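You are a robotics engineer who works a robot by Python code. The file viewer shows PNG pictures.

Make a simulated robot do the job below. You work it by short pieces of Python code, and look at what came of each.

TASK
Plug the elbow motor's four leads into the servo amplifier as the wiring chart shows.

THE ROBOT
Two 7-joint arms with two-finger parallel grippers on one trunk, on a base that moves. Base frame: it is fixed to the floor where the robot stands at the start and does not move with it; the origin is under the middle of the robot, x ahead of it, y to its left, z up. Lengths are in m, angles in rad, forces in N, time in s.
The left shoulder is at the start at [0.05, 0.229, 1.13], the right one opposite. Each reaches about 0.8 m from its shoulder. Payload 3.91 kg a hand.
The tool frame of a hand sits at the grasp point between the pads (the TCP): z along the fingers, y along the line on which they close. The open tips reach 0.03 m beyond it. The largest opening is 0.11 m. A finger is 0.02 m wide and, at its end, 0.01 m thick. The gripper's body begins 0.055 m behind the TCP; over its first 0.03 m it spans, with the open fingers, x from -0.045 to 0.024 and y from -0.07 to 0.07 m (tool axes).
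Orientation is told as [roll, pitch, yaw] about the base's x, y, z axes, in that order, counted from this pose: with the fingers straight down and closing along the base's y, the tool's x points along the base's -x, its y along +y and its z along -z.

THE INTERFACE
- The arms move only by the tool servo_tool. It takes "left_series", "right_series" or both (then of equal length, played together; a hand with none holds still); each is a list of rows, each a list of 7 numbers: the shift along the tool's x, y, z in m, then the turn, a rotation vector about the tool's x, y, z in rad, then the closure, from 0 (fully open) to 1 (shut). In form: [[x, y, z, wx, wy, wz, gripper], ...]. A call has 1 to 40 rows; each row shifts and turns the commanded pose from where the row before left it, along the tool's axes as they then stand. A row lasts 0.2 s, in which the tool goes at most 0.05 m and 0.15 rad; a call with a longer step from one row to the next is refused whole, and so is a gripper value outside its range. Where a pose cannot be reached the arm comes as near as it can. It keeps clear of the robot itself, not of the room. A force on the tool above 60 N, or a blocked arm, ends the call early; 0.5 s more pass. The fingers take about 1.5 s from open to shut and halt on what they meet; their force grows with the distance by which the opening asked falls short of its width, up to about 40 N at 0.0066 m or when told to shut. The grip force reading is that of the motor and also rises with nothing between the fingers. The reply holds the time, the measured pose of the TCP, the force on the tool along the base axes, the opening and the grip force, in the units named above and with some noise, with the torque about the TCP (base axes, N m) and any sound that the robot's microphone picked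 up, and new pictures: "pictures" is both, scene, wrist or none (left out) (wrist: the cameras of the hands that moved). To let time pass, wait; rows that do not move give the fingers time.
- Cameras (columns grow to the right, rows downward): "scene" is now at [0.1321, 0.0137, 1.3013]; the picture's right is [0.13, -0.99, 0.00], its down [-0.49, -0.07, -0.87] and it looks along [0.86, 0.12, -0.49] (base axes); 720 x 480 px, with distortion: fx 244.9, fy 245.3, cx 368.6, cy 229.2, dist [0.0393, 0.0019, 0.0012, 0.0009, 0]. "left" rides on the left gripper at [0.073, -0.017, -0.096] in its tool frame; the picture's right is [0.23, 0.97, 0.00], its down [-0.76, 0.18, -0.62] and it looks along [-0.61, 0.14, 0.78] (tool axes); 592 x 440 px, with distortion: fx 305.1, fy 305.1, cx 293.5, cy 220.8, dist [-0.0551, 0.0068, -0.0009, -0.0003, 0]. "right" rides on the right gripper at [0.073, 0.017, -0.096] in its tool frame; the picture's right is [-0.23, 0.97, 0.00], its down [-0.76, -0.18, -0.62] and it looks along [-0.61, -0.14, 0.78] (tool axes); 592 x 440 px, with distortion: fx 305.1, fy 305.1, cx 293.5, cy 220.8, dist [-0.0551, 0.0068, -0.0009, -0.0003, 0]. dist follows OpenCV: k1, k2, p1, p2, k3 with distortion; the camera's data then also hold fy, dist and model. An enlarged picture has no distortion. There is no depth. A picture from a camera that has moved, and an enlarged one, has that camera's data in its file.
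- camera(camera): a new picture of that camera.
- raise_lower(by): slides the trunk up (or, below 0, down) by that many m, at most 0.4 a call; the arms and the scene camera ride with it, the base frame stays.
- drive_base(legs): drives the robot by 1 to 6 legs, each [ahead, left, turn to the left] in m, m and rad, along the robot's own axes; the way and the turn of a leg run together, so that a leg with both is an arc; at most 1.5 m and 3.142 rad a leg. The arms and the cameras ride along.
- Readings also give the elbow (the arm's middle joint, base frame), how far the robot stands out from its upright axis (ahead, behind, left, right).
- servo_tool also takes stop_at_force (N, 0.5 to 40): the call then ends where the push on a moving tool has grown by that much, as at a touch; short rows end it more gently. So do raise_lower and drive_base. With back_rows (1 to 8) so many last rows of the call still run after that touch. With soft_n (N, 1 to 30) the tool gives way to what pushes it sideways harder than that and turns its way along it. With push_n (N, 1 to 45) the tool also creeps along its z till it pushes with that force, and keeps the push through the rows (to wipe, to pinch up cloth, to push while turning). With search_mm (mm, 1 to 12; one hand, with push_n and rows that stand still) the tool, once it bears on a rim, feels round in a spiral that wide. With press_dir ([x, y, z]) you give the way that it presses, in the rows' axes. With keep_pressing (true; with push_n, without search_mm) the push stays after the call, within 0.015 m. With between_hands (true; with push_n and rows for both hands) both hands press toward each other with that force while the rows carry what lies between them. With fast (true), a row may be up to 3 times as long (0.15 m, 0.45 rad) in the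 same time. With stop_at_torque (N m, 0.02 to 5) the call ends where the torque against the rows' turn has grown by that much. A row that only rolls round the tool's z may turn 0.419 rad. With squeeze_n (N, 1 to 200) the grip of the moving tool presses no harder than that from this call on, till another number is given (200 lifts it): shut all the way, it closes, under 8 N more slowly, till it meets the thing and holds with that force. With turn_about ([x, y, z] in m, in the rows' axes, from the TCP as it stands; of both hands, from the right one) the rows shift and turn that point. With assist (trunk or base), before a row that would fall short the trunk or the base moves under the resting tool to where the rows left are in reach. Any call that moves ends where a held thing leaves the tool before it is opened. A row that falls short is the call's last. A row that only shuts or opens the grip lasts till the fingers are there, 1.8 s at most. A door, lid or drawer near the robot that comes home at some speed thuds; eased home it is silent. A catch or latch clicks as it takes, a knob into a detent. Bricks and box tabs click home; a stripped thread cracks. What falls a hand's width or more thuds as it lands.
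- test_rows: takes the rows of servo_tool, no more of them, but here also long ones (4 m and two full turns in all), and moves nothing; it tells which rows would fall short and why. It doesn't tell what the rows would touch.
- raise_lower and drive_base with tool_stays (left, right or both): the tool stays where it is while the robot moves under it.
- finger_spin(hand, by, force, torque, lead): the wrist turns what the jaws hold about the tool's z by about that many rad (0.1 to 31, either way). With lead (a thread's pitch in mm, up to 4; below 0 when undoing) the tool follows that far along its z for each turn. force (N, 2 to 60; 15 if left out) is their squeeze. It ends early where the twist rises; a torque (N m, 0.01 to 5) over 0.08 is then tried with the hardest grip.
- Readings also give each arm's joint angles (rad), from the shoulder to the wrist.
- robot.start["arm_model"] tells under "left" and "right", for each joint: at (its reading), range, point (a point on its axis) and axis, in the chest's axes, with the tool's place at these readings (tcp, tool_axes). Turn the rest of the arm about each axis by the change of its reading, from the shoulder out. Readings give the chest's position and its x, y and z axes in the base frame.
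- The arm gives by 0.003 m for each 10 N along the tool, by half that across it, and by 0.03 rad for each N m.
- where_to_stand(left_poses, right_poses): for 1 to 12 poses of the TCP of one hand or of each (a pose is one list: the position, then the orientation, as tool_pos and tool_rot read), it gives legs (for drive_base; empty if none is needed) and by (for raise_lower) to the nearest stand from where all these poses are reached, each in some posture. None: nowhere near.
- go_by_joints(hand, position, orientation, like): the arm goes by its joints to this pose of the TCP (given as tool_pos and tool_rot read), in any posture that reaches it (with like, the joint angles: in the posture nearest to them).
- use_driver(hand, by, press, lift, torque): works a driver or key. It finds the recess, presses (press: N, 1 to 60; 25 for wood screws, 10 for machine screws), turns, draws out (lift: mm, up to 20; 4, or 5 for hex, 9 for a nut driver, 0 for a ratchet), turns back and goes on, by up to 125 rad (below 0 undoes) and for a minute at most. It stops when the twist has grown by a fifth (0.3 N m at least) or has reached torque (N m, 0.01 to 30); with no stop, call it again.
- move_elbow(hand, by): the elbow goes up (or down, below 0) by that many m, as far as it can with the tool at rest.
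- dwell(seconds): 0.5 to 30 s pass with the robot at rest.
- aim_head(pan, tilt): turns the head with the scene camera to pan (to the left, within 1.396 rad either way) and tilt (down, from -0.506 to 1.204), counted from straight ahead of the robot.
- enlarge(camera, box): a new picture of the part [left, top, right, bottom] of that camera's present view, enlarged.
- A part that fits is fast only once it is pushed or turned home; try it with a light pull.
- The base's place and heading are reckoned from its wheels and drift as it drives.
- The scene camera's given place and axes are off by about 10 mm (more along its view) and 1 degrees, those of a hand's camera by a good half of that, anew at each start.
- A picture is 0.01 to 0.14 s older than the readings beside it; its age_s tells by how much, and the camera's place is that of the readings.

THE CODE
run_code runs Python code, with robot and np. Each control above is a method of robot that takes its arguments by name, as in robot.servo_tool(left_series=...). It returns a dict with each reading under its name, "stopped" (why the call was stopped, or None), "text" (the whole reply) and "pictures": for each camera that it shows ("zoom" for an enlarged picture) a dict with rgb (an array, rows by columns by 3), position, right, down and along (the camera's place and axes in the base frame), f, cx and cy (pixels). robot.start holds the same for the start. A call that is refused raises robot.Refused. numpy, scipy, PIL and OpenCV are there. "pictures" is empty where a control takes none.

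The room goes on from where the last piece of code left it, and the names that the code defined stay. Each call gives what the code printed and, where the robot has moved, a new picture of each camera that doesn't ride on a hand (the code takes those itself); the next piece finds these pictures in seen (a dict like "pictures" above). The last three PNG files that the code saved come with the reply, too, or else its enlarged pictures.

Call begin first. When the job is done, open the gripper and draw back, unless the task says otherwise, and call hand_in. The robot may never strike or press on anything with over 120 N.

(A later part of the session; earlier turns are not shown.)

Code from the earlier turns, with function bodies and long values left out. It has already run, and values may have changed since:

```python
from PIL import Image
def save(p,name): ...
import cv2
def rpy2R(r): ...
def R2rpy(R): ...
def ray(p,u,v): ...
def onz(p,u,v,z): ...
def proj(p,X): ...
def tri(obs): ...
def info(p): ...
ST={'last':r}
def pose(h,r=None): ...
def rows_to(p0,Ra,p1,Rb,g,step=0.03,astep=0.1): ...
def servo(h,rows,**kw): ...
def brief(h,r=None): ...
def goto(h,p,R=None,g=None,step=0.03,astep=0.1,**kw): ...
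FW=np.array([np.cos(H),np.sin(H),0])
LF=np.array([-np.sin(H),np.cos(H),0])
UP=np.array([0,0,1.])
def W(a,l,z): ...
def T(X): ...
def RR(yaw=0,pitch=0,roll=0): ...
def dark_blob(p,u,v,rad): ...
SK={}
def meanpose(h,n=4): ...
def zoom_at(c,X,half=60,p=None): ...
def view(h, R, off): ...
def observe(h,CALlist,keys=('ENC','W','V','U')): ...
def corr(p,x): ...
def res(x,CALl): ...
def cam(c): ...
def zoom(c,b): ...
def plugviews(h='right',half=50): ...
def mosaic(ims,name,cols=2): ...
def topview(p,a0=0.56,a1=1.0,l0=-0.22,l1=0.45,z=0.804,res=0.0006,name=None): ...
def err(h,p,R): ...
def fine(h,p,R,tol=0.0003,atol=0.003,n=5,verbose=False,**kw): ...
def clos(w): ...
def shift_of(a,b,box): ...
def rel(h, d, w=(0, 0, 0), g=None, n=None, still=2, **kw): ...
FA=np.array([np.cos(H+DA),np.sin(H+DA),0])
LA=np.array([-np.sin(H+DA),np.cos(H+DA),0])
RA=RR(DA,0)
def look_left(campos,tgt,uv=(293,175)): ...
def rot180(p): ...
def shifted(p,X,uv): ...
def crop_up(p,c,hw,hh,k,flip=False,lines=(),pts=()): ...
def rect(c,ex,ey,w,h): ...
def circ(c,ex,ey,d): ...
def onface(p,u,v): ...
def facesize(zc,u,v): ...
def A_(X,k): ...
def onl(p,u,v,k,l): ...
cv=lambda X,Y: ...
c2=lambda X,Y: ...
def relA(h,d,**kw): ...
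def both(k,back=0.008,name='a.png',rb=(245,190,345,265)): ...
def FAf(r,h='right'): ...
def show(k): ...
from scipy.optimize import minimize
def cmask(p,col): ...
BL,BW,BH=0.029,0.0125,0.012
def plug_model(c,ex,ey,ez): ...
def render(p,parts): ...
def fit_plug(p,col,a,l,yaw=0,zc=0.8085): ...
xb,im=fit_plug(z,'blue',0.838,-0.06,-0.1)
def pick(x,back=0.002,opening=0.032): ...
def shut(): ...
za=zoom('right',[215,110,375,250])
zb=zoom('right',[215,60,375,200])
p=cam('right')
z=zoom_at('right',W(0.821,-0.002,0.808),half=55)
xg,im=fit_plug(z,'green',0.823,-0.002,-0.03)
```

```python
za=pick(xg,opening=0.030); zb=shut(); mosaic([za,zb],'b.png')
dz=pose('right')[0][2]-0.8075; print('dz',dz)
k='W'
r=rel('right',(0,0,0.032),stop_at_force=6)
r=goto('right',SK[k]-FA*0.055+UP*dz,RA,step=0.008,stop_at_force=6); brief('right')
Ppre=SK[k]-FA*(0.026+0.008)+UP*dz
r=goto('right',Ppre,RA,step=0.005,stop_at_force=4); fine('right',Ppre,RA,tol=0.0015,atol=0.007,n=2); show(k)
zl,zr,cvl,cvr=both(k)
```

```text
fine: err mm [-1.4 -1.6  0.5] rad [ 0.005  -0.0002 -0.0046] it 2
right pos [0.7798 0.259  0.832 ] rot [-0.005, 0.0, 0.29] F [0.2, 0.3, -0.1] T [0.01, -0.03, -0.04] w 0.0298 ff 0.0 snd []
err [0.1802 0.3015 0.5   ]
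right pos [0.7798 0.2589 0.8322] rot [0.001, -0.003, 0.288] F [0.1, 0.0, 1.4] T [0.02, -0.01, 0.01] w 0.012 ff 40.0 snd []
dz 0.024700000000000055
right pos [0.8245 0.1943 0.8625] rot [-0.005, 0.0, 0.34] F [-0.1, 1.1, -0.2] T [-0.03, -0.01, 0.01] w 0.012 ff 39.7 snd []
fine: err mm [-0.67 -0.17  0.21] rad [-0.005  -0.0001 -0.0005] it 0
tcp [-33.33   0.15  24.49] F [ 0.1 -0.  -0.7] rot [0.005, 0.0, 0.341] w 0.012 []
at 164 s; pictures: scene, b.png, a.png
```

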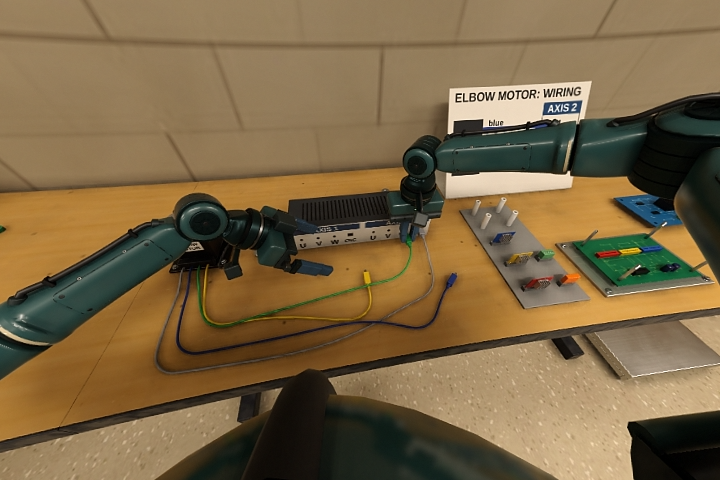

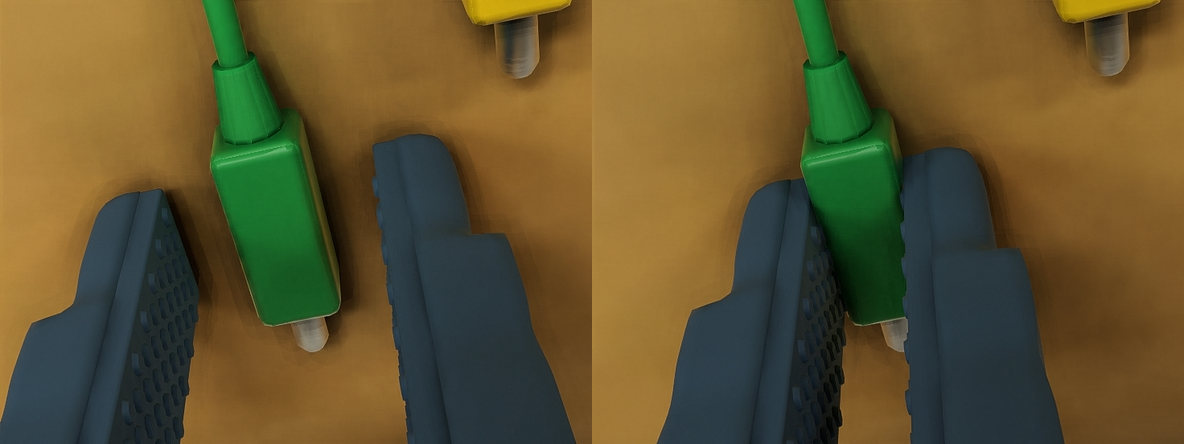

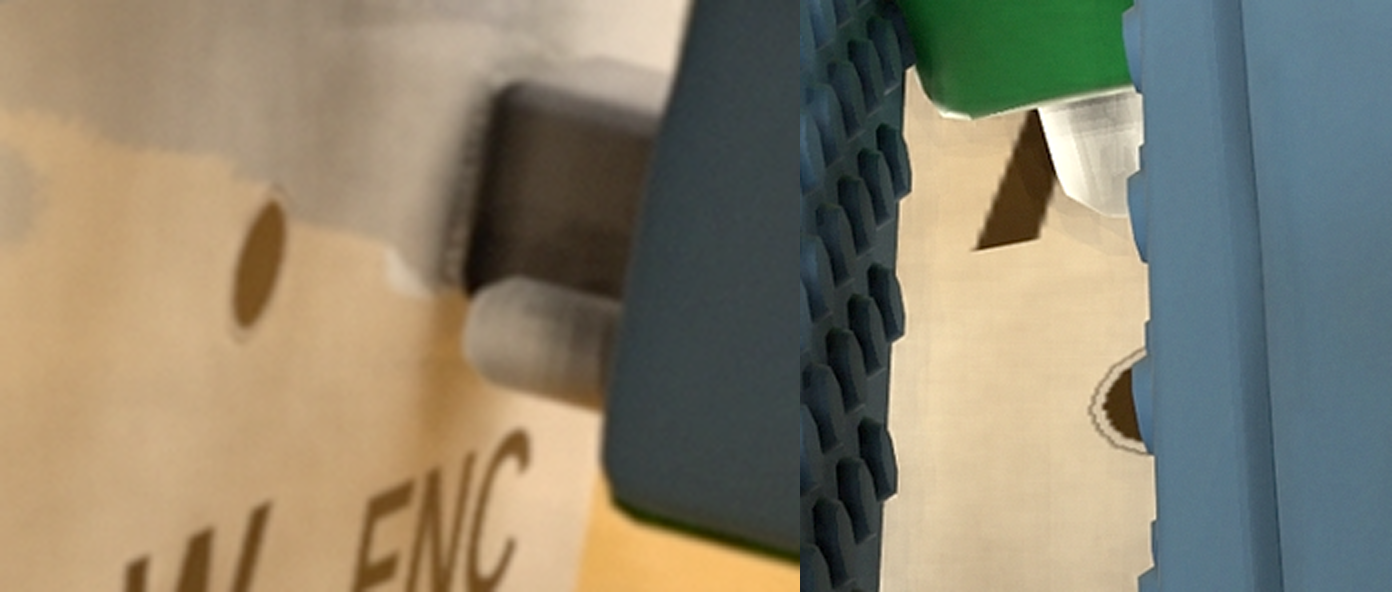

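```python
def measure(k,hole,tip,top,bot,rhole=None,redge=(),dzr=0.0):
    zs,d=shifted(zl,SK[k],cvl(*hole)); print('shiftL',d)
    for n,q in [('tip',tip),('top',top),('bot',bot)]: print(n,A_(onl(zs,*cvl(*q),k,0.0),k))
    if rhole is not None:
        P=np.array(circ(SK[k],LA,UP,0.0066)); P=np.array([SK[k]+0.0033*(LA*np.cos(t)+UP*np.sin(t)) for t in np.linspace(0,2*np.pi,200)])
        uv=proj(zr,P); i=uv[:,0].argmin(); zs,d=shifted(zr,P[i],cvr(*rhole)); print('shiftR',d)
        for q in redge: print('edge',A_(onz(zs,*cvr(*q),SK[k][2]+dzr),k))
measure(k,(260,263),(466,329),(560,287),(540,393),(1103,406),[(1040,110),(1063,187),(1118,217)],-0.001)
print(fit_plug(za,'green',0.823,-0.002,-0.03)[0])
```

```text
shiftL [  0.1785 -29.7865]
tip [-11.07   0.    -0.74]
top [-15.4   -0.     2.37]
bot [-15.35   0.    -2.91]
shiftR [-1.7465  4.253 ]
edge [-16.34  -2.32  -1.  ]
edge [-12.03  -2.32  -1.  ]
edge [-9.83 -0.36 -1.  ]
[ 0.8232 -0.0013 -0.0461]
at 164 s; pictures: none, as the robot has not moved
```

```python
r=relA('right',(0.009,-0.0002,0.0004),n=5,stop_at_force=3); show(k)
zl,zr,cvl,cvr=both(k)
```

```text
tcp [-26.07  -0.93  23.59] F [0.8 0.4 0.7] rot [0.005, 0.0, 0.341] w 0.012 []
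at 166 s; pictures: scene, a.png
```

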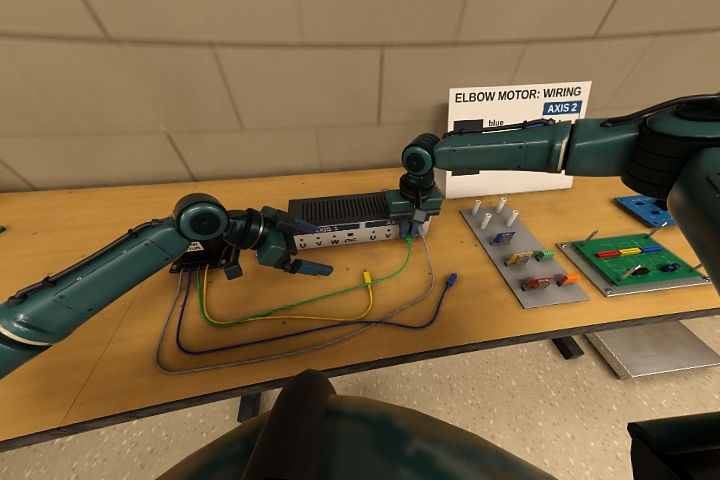

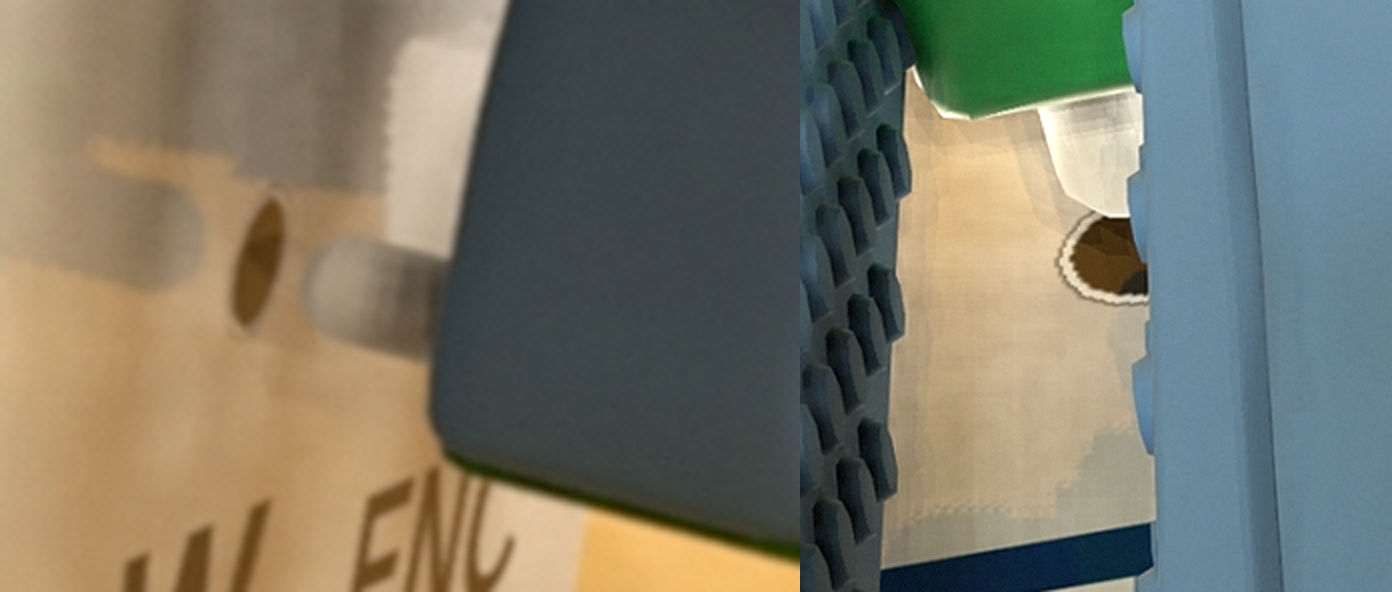

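```python
measure(k,(259,261),(305,285),(390,243),(372,349),(1072,260),[(1040,110),(1063,187),(1118,217)],-0.0005)
r=relA('right',(0.002,0,0.0004),n=2,stop_at_force=4); show(k)
for i in range(3):
    r=relA('right',(0.0015,0,0),n=2,stop_at_force=5); show(k)
    if r['stopped']: break
zl,zr,cvl,cvr=both(k)
```

```text
shiftL [  0.5633 -30.0148]
tip [-2.58 -0.   -0.63]
top [-6.53 -0.    2.41]
bot [-6.58  0.   -2.9 ]
shiftR [12.376  14.0072]
edge [-7.95 -2.78 -0.5 ]
edge [-3.69 -2.81 -0.5 ]
edge [-1.51 -0.87 -0.5 ]
tcp [-21.7   -0.26  23.99] F [-0.1  0.4 -0.4] rot [0.005, 0.0, 0.341] w 0.012 []
tcp [-21.41  -0.36  23.39] F [-1.2  1.6 -0.5] rot [0.005, 0.0, 0.341] w 0.012 []
tcp [-20.64  -1.16  24.29] F [-2.2  1.  -0.4] rot [0.005, 0.002, 0.341] w 0.012 []
tcp [-20.05  -1.58  24.09] F [-2.8  0.6 -0.3] rot [0.003, 0.003, 0.339] w 0.012 []
at 170 s; pictures: scene, a.png
```

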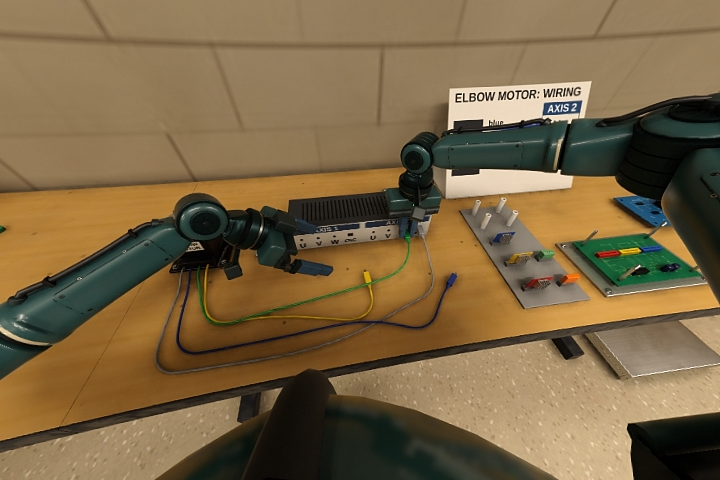

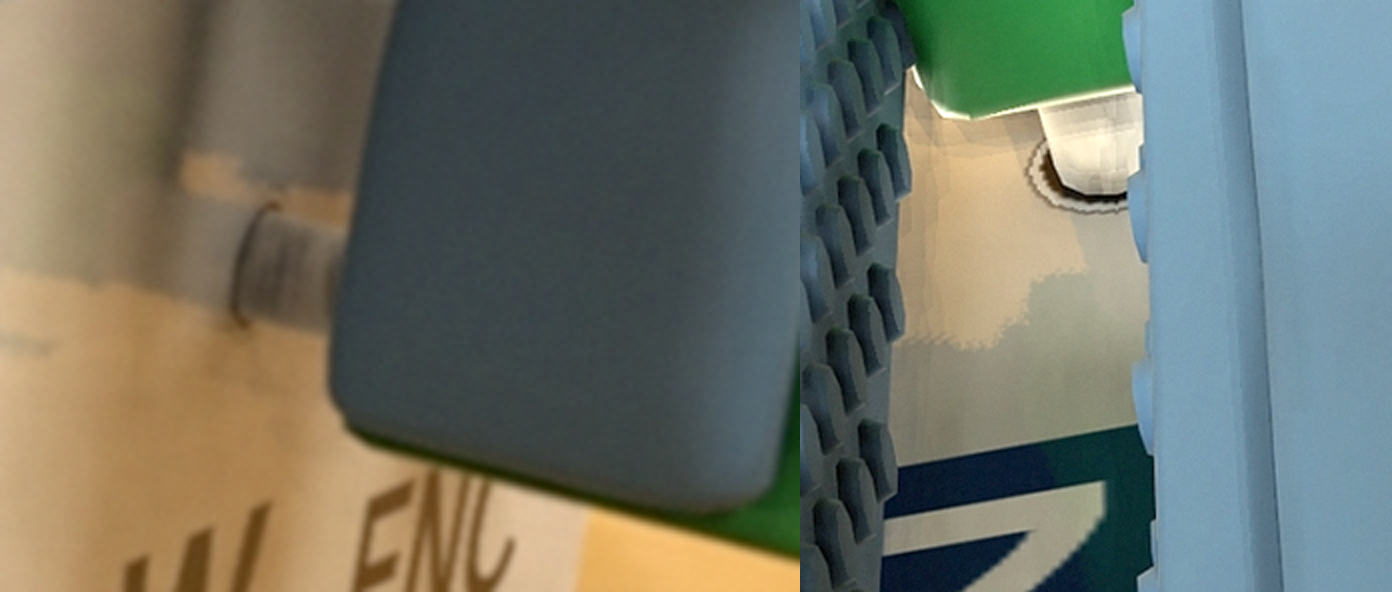

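```python
def push_home(k,fmax=16,n=16):
    for i in range(n):
        f=FAf(ST['last'])
        r=relA('right',(0.0015,np.clip(f[1]*0.00008,-0.0003,0.0003),np.clip(f[2]*0.00008,-0.0003,0.0003)),n=2,stop_at_force=10); show(k)
        if r['stopped'] or FAf(r)[0]<-fmax: break
def ease(k):
    for i in range(14):
        f=FAf(ST['last'])
        r=relA('right',(-0.0015 if f[0]<-6 else -0.001,np.clip(f[1]*0.0001,-0.0005,0.0005),np.clip(f[2]*0.0001,-0.0005,0.0005)),n=1)
        if FAf(r)[0]>1.5: break
    show(k)
push_home(k)
zl,zr,cvl,cvr=both(k,name='b.png')
```

```text
tcp [-19.51  -1.56  24.09] F [-4.5  0.4  1. ] rot [0.003, 0.005, 0.339] w 0.012 []
tcp [-19.25  -1.12  24.49] F [-6.6 -1.2  1.1] rot [0.001, 0.006, 0.338] w 0.012 []
tcp [-17.24  -0.56  24.39] F [-8.1 -2.6  1.7] rot [0.001, 0.012, 0.339] w 0.012 []
tcp [-17.6    0.52  24.99] F [-10.6  -1.    1.5] rot [0.001, 0.014, 0.339] w 0.012 []
tcp [-17.29   0.52  24.99] F [-12.2  -1.5   2.7] rot [0.0, 0.012, 0.339] w 0.012 []
tcp [-14.23  -0.14  24.29] F [-8.3 -2.1  2.2] rot [0.003, 0.011, 0.34] w 0.012 ['heard: snap']
tcp [-12.66  -0.49  24.59] F [-10.    0.8  -0.2] rot [0.002, 0.014, 0.342] w 0.012 []
tcp [-12.56  -0.52  24.59] F [-13.2   0.8   0.5] rot [0.003, 0.017, 0.342] w 0.012 []
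tcp [-12.43  -0.46  24.69] F [-15.4  -0.6  -0.2] rot [0.003, 0.021, 0.342] w 0.012 []
tcp [-12.34  -0.49  24.69] F [-17.9  -0.    2.1] rot [-0.001, 0.023, 0.342] w 0.012 []
at 180 s; pictures: scene, b.png
```

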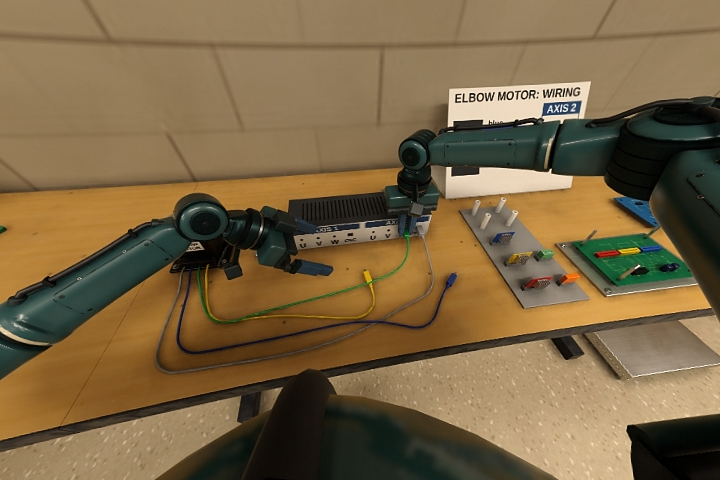

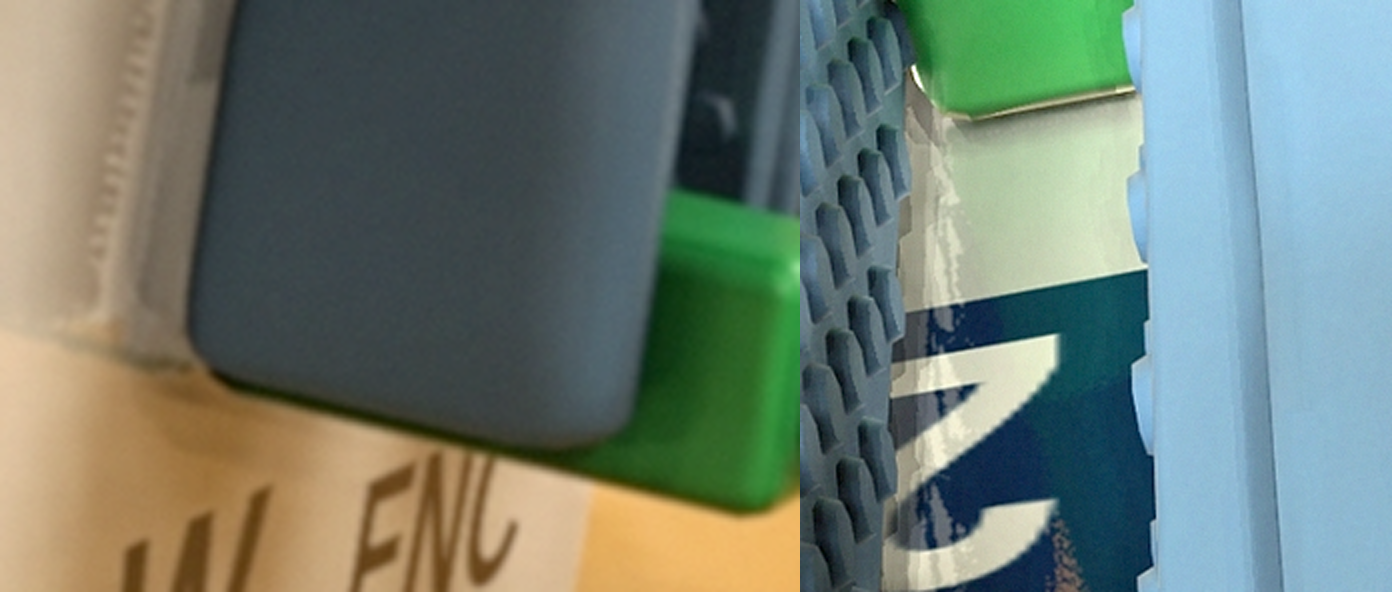

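```python
ease(k)
def release(k):
    r=relA('right',(0.001,0,0),n=1)
    r=servo('right',[[0,0,0,0,0,0,clos(0.022)]]*3); show(k)
    r=relA('right',(-0.004,0,0.05),stop_at_force=5); show(k)
    zl=zoom_at('left',SK[k]-FA*0.015-UP*0.006,half=49); Image.fromarray(rot180(zl)).save('a.png')
release(k)
r=goto('right',W(0.775,0.02,0.93),RR(0,0.1),g=clos(0.08)); ST['last']=robot.dwell(seconds=0.5)
p=cam('right'); save(p,'b.png')
z=zoom_at('right',W(0.775,0.038,0.808),half=80); save(z,'c.png')
```

```text
tcp [-13.1   -0.54  24.29] F [ 3.9  0.5 -4.4] rot [0.002, -0.003, 0.339] w 0.012 []
tcp [-13.72  -1.7   25.29] F [ 0.2 -0.1  0. ] rot [0.002, -0.001, 0.339] w 0.0219 []
tcp [-17.33   0.11  74.69] F [-0.1 -0.1 -0.3] rot [0.002, -0.001, 0.339] w 0.0219 []
at 192 s; pictures: scene, a.png, b.png, c.png
```

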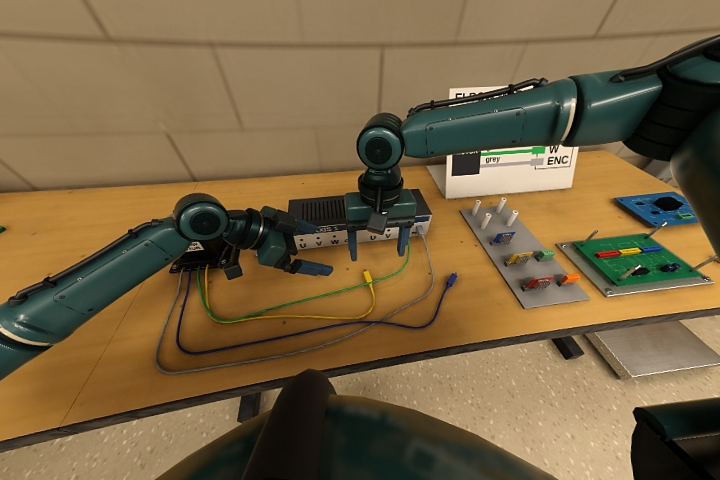

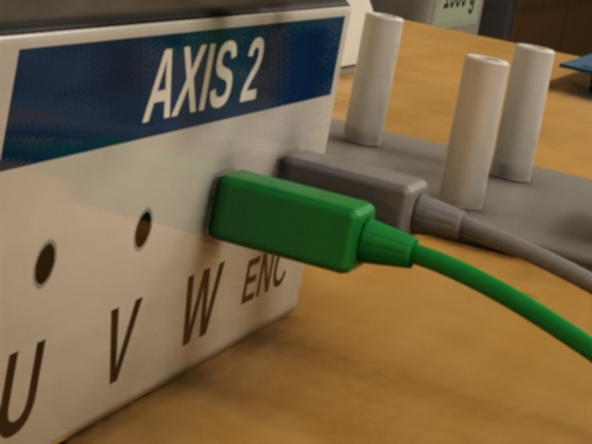

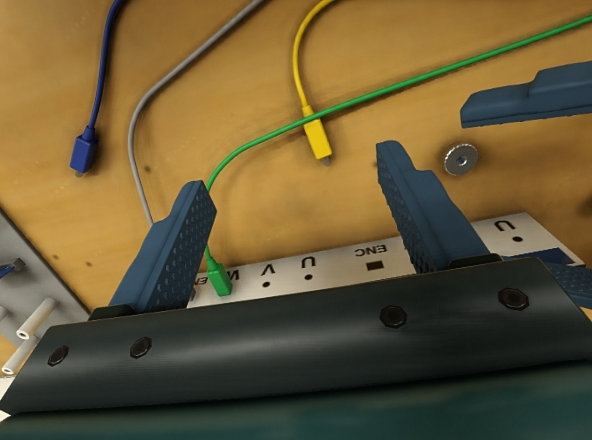

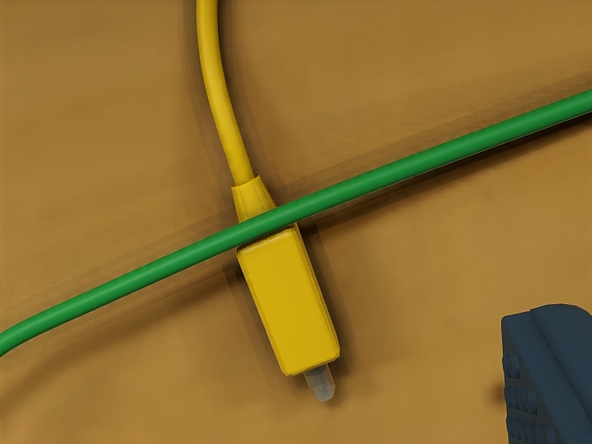

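```python
r=goto('right',W(0.785,0.035,0.89),RR(0.15,0.1),g=clos(0.05)); ST['last']=robot.dwell(seconds=0.5)
z=zoom_at('right',W(0.785,0.038,0.808),half=70)
xy,im=fit_plug(z,'yellow',0.787,0.038,0.2); print(xy); Image.fromarray(im).save('a.png')
tv=topview(z,a0=0.74,a1=0.83,l0=-0.01,l1=0.085,z=0.8145,res=0.00015)
ex=np.cos(xy[2])*FW+np.sin(xy[2])*LF; ey=np.cross(UP,ex); c=W(xy[0],xy[1],0.8145)
for s_ in (-1,1):
    P=[T(q) for q in rect(c+ey*s_*(0.012+0.006),ex,ey,0.02,0.012)]
    cv2.polylines(tv,[np.array([[(0.085-q[1])/0.00015,(0.83-q[0])/0.00015] for q in P]).astype(np.int32)],True,(255,0,0),1)
Image.fromarray(tv).save('b.png')
```

```text
[0.7858 0.034  0.1577]
at 193 s; pictures: scene, a.png, b.png
```

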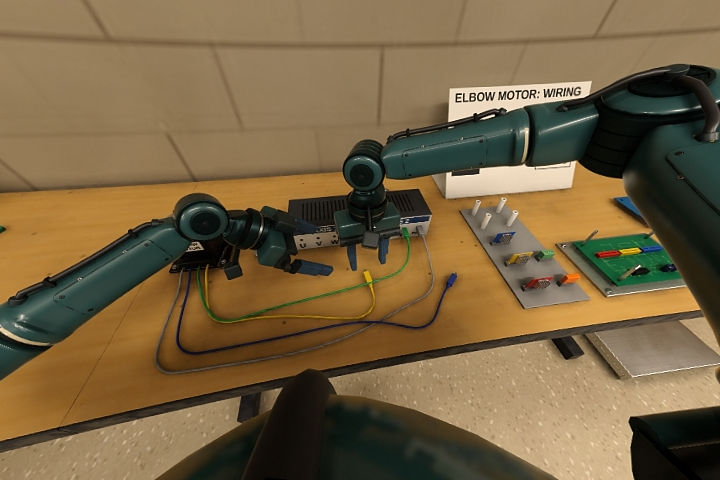

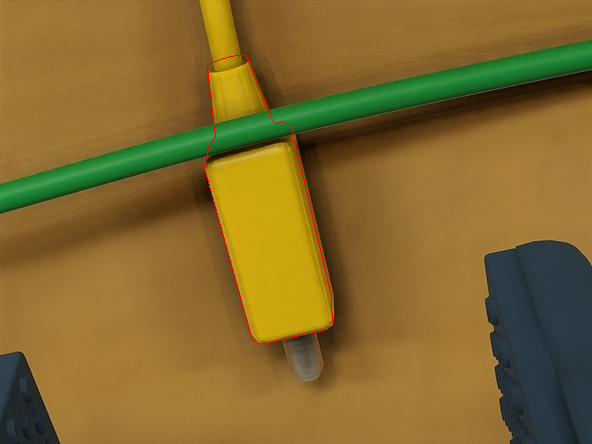

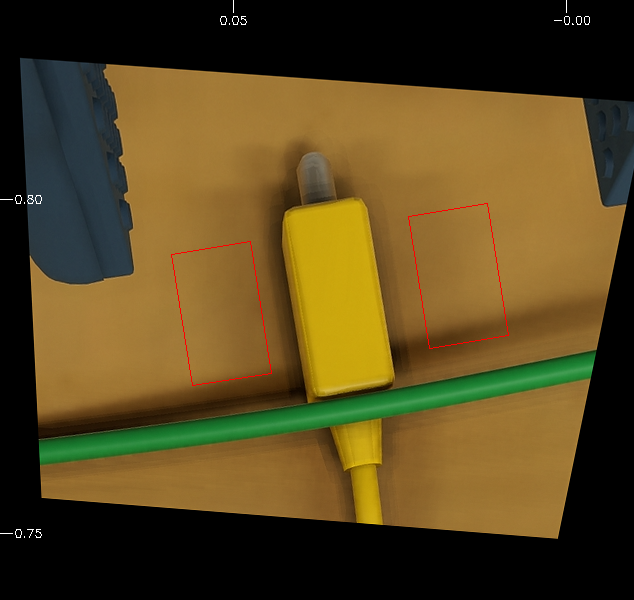

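```python
za=pick(xy,back=0.002,opening=0.026); zb=shut(); mosaic([za,zb],'b.png')
dz=pose('right')[0][2]-0.8078; print('dz',dz)
r=rel('right',(0.004,0,0.004),n=2,stop_at_force=5)
r=goto('right',W(0.832,0.022,0.838),RR(0.0,0),step=0.005,stop_at_force=4); brief('right')
save(cam('right'),'a.png')
```

```text
fine: err mm [ 1.16 -0.83 -0.3 ] rad [-0.0011  0.0008  0.0017] it 2
right pos [0.7325 0.2795 0.8325] rot [0.001, -0.001, 0.478] F [0.4, 0.6, 0.4] T [-0.02, 0.0, 0.04] w 0.0265 ff 0.0 snd []
err [0.4976 0.3366 0.    ]
right pos [0.7324 0.2797 0.8325] rot [-0.004, -0.001, 0.483] F [0.1, 0.0, 0.2] T [0.01, -0.03, 0.0] w 0.0116 ff 39.7 snd []
dz 0.024700000000000055
right pos [0.7822 0.2845 0.8398] rot [-0.004, -0.004, 0.321] F [-0.7, 0.0, -0.1] T [-0.04, 0.0, -0.01] w 0.0116 ff 40.0 snd []
at 205 s; pictures: scene, b.png, a.png
```

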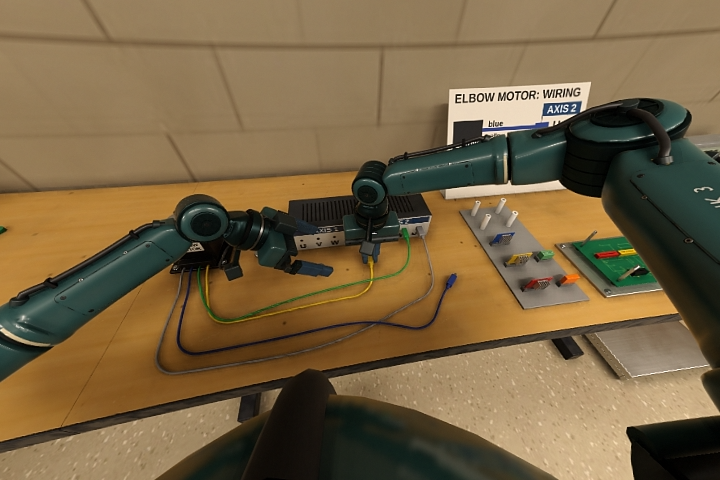

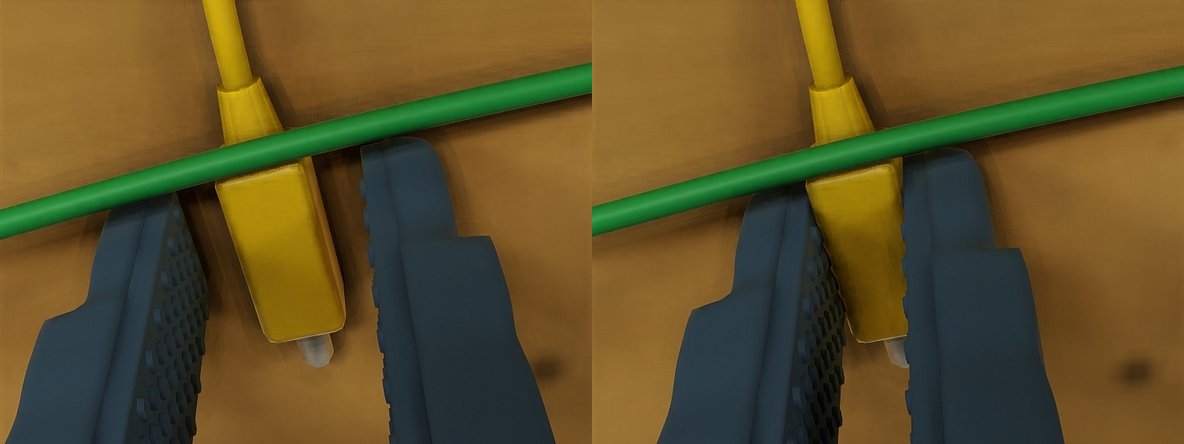

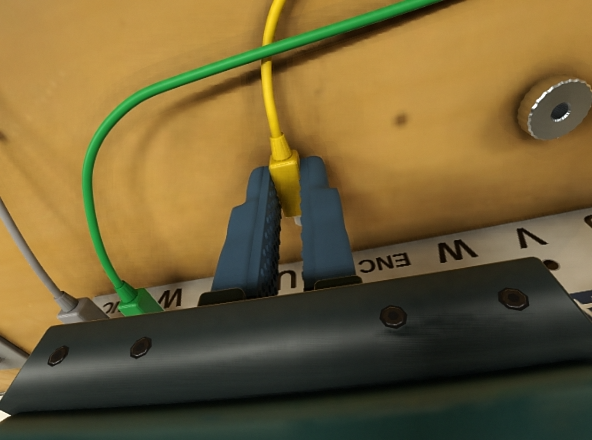

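```python
k='V'
r=goto('right',SK[k]-FA*0.048+UP*dz+LA*0.005,RA,step=0.006,stop_at_force=4); brief('right')
Ppre=SK[k]-FA*(0.026+0.006)+UP*dz
r=goto('right',Ppre,RA,step=0.004,stop_at_force=4); fine('right',Ppre,RA,tol=0.0018,atol=0.007,n=2); show(k)
zl,zr,cvl,cvr=both(k)
```

```text
right pos [0.8163 0.239  0.8621] rot [-0.003, 0.003, 0.338] F [0.0, 0.2, 0.9] T [-0.01, 0.0, -0.03] w 0.0116 ff 39.5 snd []
fine: err mm [-0.16  0.55 -0.56] rad [ 0.0031 -0.0039 -0.0045] it 1
tcp [-31.85  -0.55  25.26] F [ 0.3 -1.  -0.6] rot [-0.003, 0.004, 0.345] w 0.0116 []
at 210 s; pictures: scene, a.png
```

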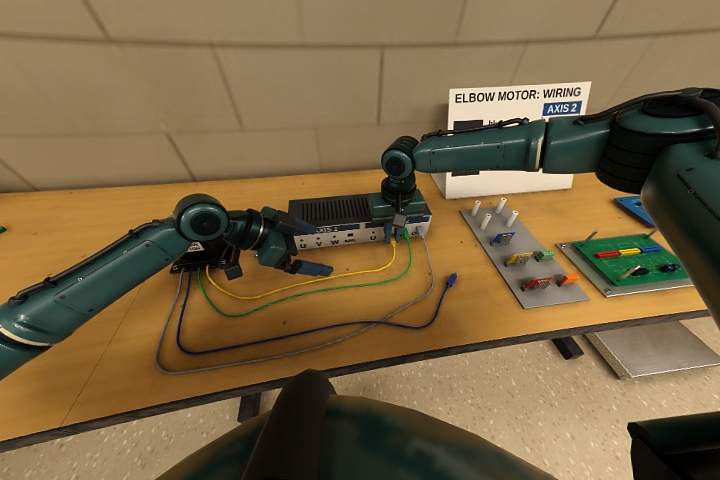

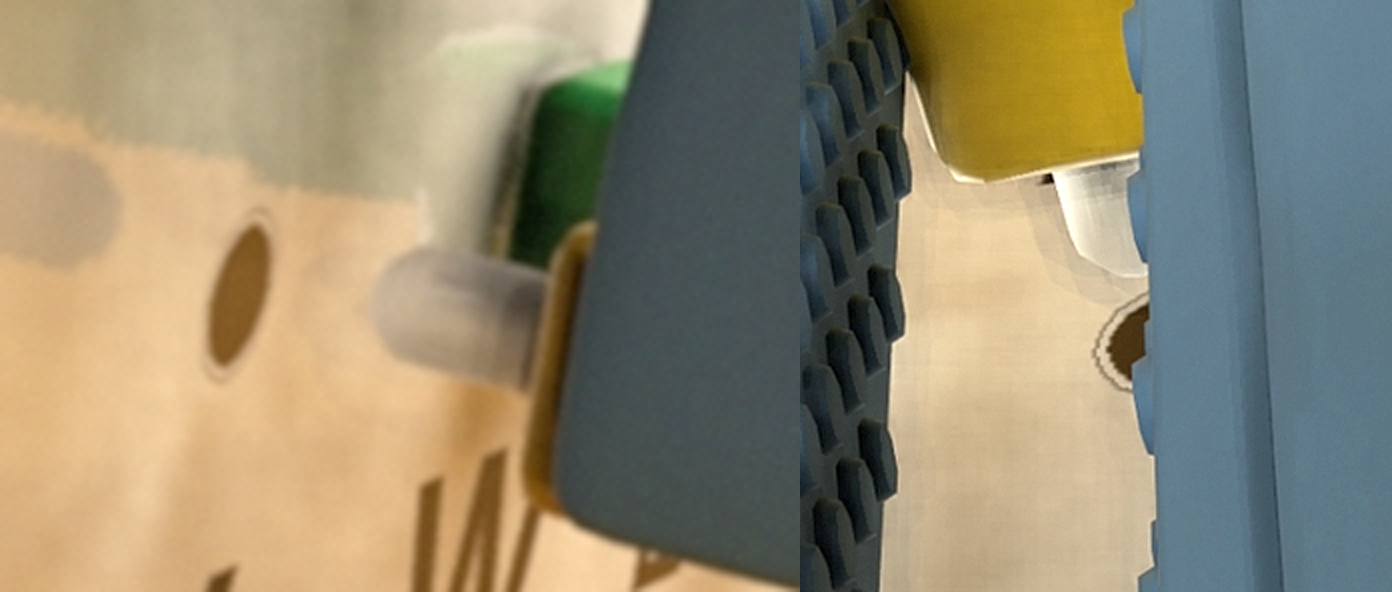

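```python
measure(k,(240,294),(372,298),(470,253),(448,370),(1107,350),[(1054,174),(1078,250)],0.001)
r=relA('right',(0.004,0.0002,-0.0011),n=3,stop_at_force=3); show(k)
zl,zr,cvl,cvr=both(k)
```

```text
shiftL [  2.2562 -38.7354]
tip [-6.21  0.    1.29]
top [-10.37   0.     4.31]
bot [-10.31   0.    -0.97]
shiftR [15.0673  8.7462]
edge [-11.13  -3.13   1.  ]
edge [-6.79 -3.07  1.  ]
tcp [-28.27  -2.14  24.16] F [-0.3  0.2 -0.9] rot [-0.003, 0.004, 0.345] w 0.0116 []
at 211 s; pictures: scene, a.png
```

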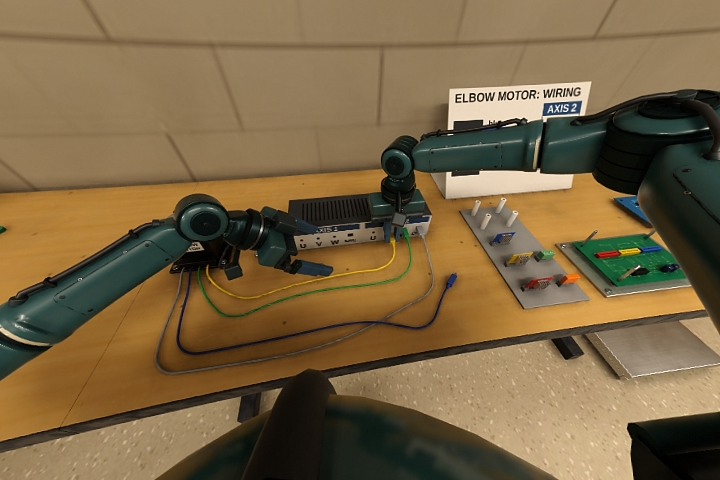

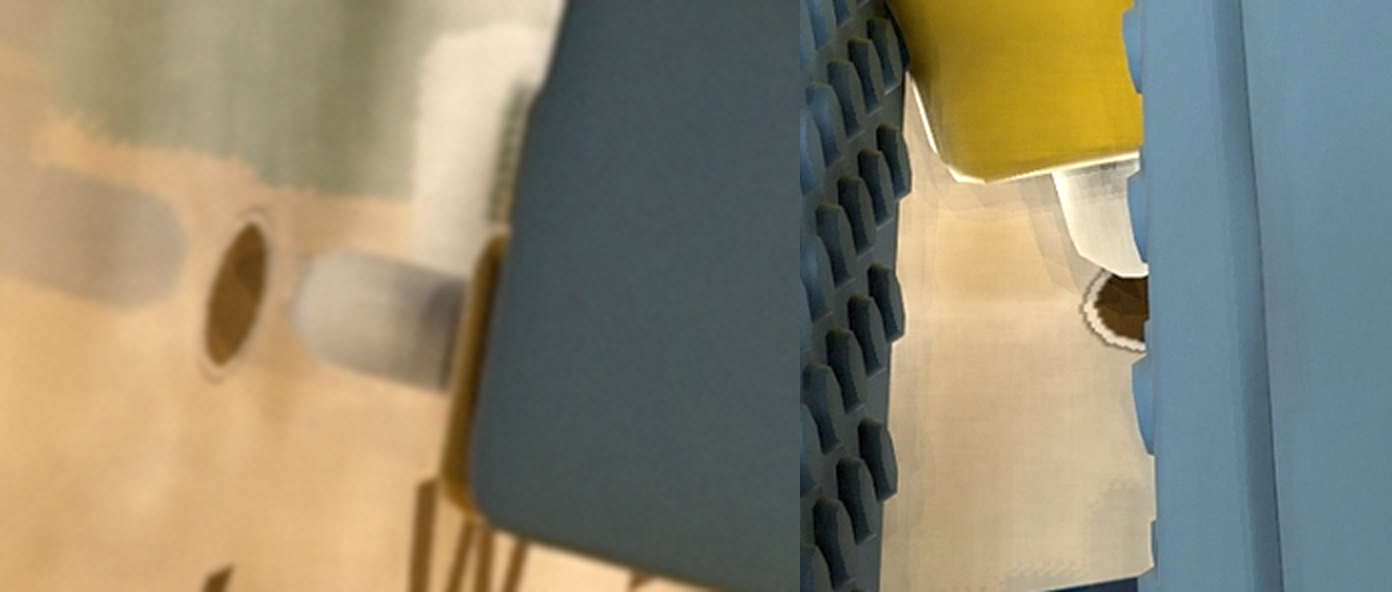

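```python
measure(k,(236,294),(290,302),(385,257),(363,373),(1095,308),[(1054,174),(1078,250)],0.0003)
r=relA('right',(0.002,0.0006,-0.0004),n=2,stop_at_force=4); show(k)
for i in range(3):
    r=relA('right',(0.0015,0,0),n=2,stop_at_force=5); show(k)
    if r['stopped']: break
zl,zr,cvl,cvr=both(k)
```

```text
shiftL [  2.5089 -38.8435]
tip [-2.63  0.    0.25]
top [-6.69  0.    3.25]
bot [-6.61  0.   -2.02]
shiftR [ 0.2573 13.0131]
edge [-8.   -3.32  0.3 ]
edge [-3.67 -3.24  0.3 ]
tcp [-26.07   0.48  24.36] F [ 0.6 -0.8  0.4] rot [-0.003, 0.004, 0.345] w 0.0116 []
tcp [-24.69   0.2   23.56] F [-0.7 -0.8 -0.4] rot [-0.004, 0.005, 0.344] w 0.0116 []
tcp [-23.89   0.34  23.36] F [-0.9 -3.  -1.8] rot [-0.004, 0.007, 0.344] w 0.0116 []
tcp [-23.04   0.04  24.16] F [-3.4 -2.1 -0.8] rot [-0.004, 0.007, 0.344] w 0.0116 []
at 215 s; pictures: scene, a.png
```

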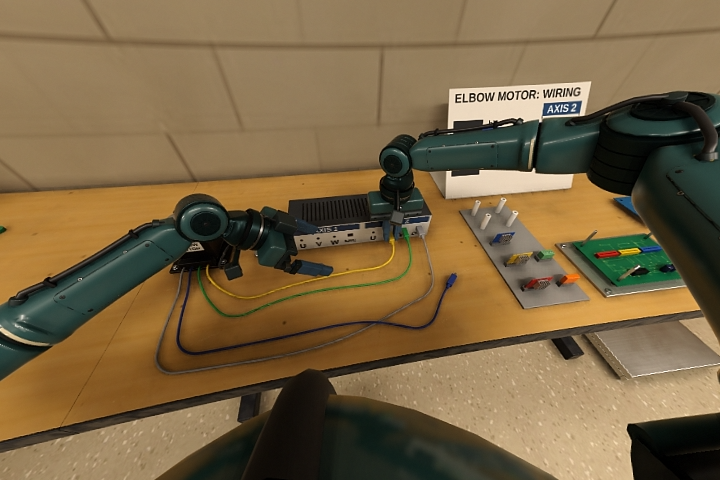

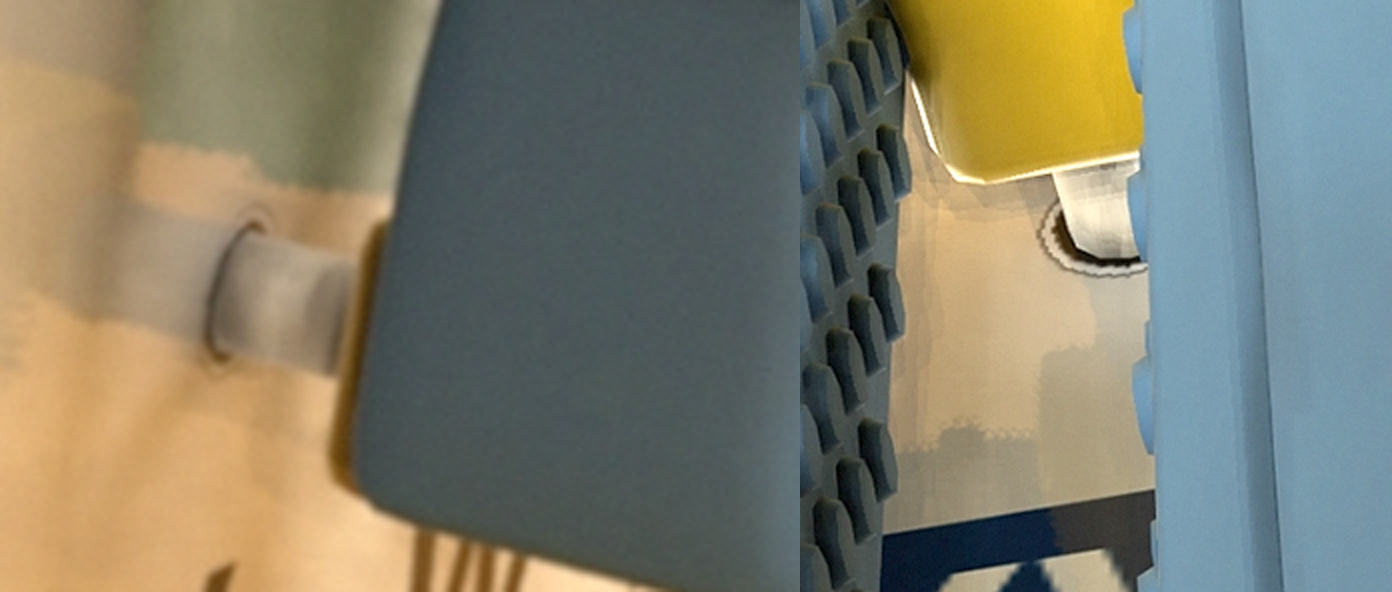

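```python
push_home(k,fmax=17)
zl,zr,cvl,cvr=both(k,name='b.png')
```

```text
tcp [-22.57  -0.12  24.16] F [-5.  -1.1 -0.7] rot [-0.002, 0.008, 0.344] w 0.0116 []
tcp [-21.83  -1.02  23.26] F [-6.5 -0.8  0.3] rot [-0.002, 0.01, 0.344] w 0.0116 []
tcp [-20.1   -0.04  23.36] F [-9.9 -2.5  0.3] rot [-0.004, 0.015, 0.344] w 0.0116 []
tcp [-19.57  -0.02  23.26] F [-9.8 -2.7  1.3] rot [-0.002, 0.011, 0.345] w 0.0116 []
tcp [-20.88   0.76  23.46] F [-11.9  -2.8   2.2] rot [-0.001, 0.012, 0.344] w 0.0116 []
tcp [-17.41   0.06  24.46] F [-9.3 -2.6  0.8] rot [0.001, 0.007, 0.346] w 0.0116 []
tcp [-15.97  -0.34  22.26] F [-9.9 -0.6 -1.4] rot [0.002, 0.009, 0.348] w 0.0116 ['heard: snap']
tcp [-15.84  -0.28  22.36] F [-12.   -2.2  -0.3] rot [-0.001, 0.013, 0.348] w 0.0116 []
tcp [-15.78  -0.41  22.36] F [-16.2  -0.5   0.2] rot [-0.001, 0.016, 0.349] w 0.0116 []
tcp [-15.78  -0.41  22.36] F [-18.8  -1.3   2.9] rot [-0.001, 0.018, 0.349] w 0.0116 []
at 225 s; pictures: scene, b.png
```

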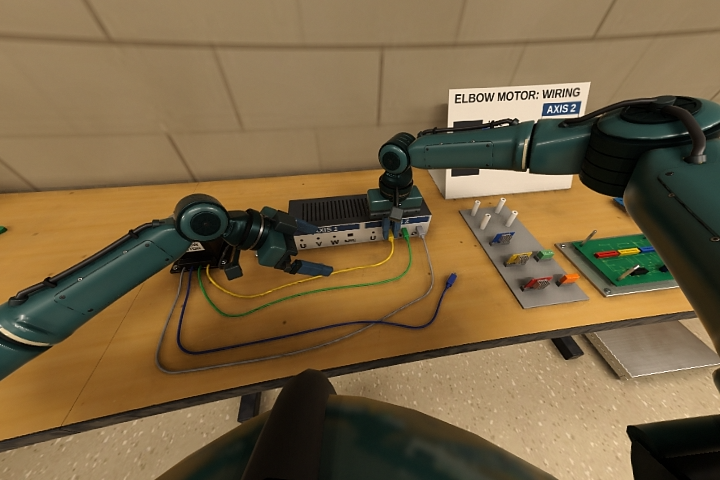

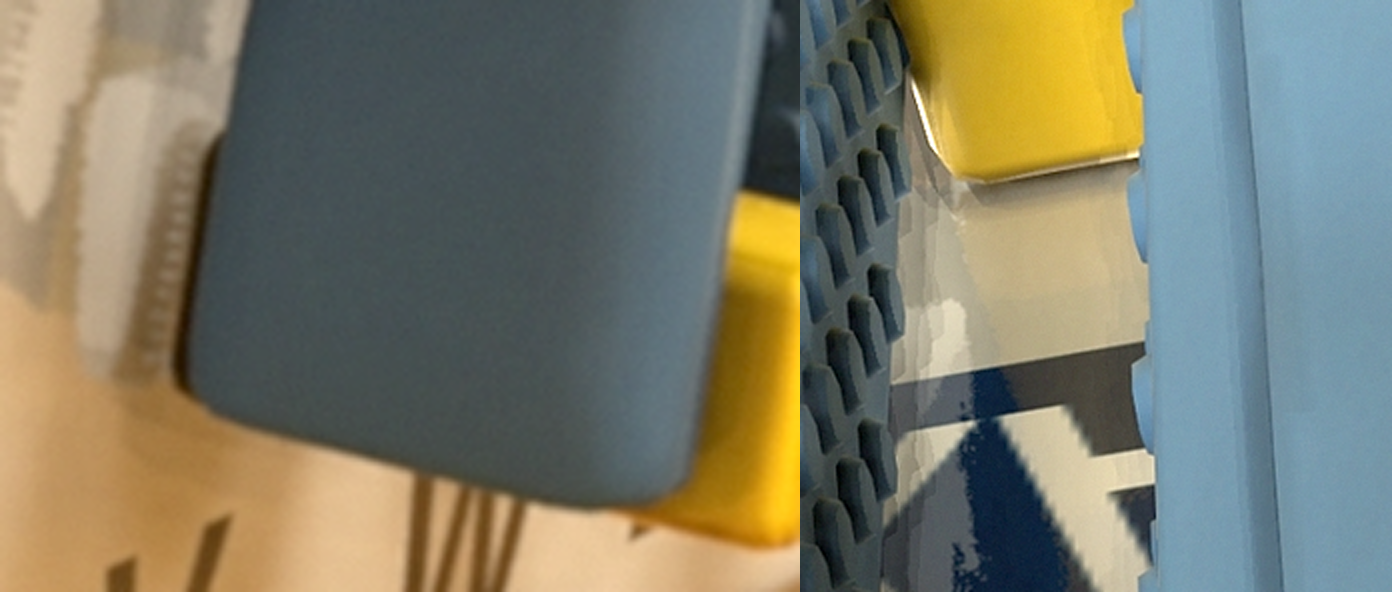

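```python
ease(k); release(k)
r=goto('right',W(0.80,-0.08,0.93),RR(-0.3,0),g=clos(0.04))
r=goto('right',W(0.748,-0.148,0.89),RR(-0.72,0),g=clos(0.05)); ST['last']=robot.dwell(seconds=0.5)
z=zoom_at('right',W(0.755,-0.153,0.808),half=60)
xb,im=fit_plug(z,'blue',0.756,-0.153,-0.72); print(xb); Image.fromarray(im).save('b.png')
```

```text
tcp [-16.32  -0.43  21.96] F [ 2.3  3.4 -1.8] rot [0.004, -0.005, 0.346] w 0.0116 []
tcp [-15.62  -0.25  23.06] F [ 0.4  0.2 -0.4] rot [0.001, -0.002, 0.347] w 0.0218 []
tcp [-20.92  -1.45  74.16] F [ 0.6 -0.  -0.2] rot [0.001, 0.0, 0.347] w 0.0218 []
[ 0.7563 -0.153  -0.8032]
at 237 s; pictures: scene, a.png, b.png
```

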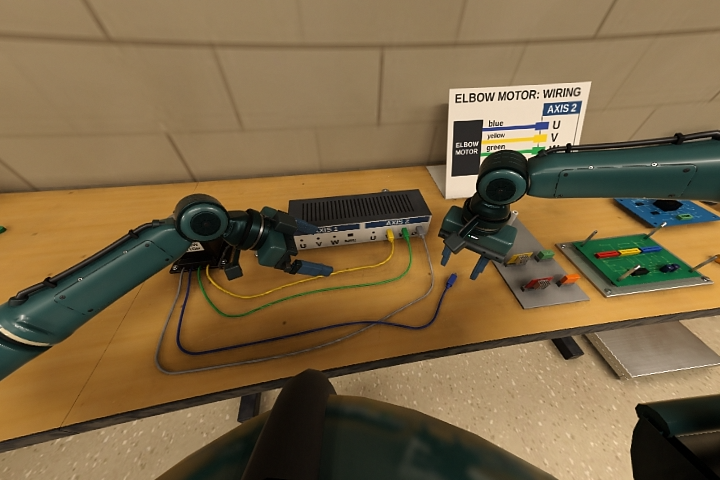

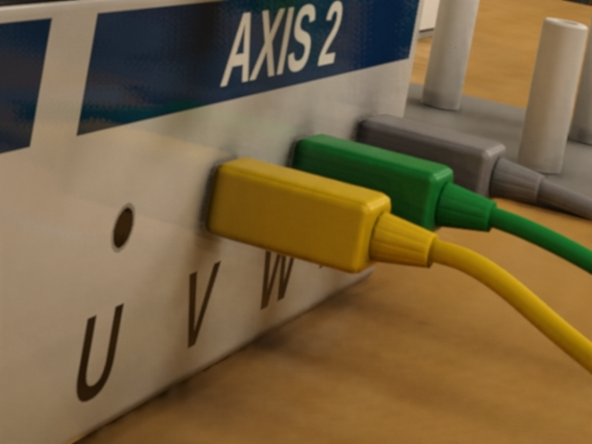

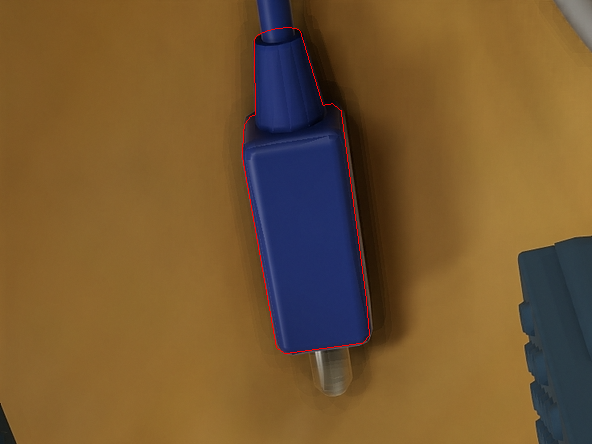

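```python
za=pick(xb,back=0.002,opening=0.03); zb=shut(); mosaic([za,zb],'b.png')
dz=pose('right')[0][2]-0.8082; print('dz',dz)
k='U'
r=rel('right',(0,0,0.05),stop_at_force=5)
r=goto('right',W(0.80,-0.06,0.89),RR(-0.3,0),step=0.008,astep=0.05,stop_at_force=4)
r=goto('right',SK[k]-FA*0.05+UP*(dz+0.022),RA,step=0.008,astep=0.05,stop_at_force=4); brief('right')
save(cam('right'),'a.png')
```

```text
fine: err mm [ 0.6   0.72 -0.3 ] rad [-0.0064 -0.0034 -0.0022] it 2
right pos [0.7635 0.0955 0.8322] rot [-0.005, 0.004, -0.481] F [-0.2, -0.1, 0.9] T [0.03, 0.03, 0.0] w 0.0296 ff 0.1 snd []
err [ 0.4062 -0.4828  0.3   ]
right pos [0.7634 0.0955 0.8323] rot [-0.005, 0.004, -0.481] F [-1.3, 0.1, 0.5] T [0.0, -0.02, 0.01] w 0.0119 ff 39.7 snd []
dz 0.02410000000000001
right pos [0.8037 0.271  0.886 ] rot [0.002, -0.001, 0.339] F [-0.5, -1.1, 0.0] T [0.02, -0.04, -0.02] w 0.0119 ff 39.7 snd []
at 256 s; pictures: scene, b.png, a.png
```

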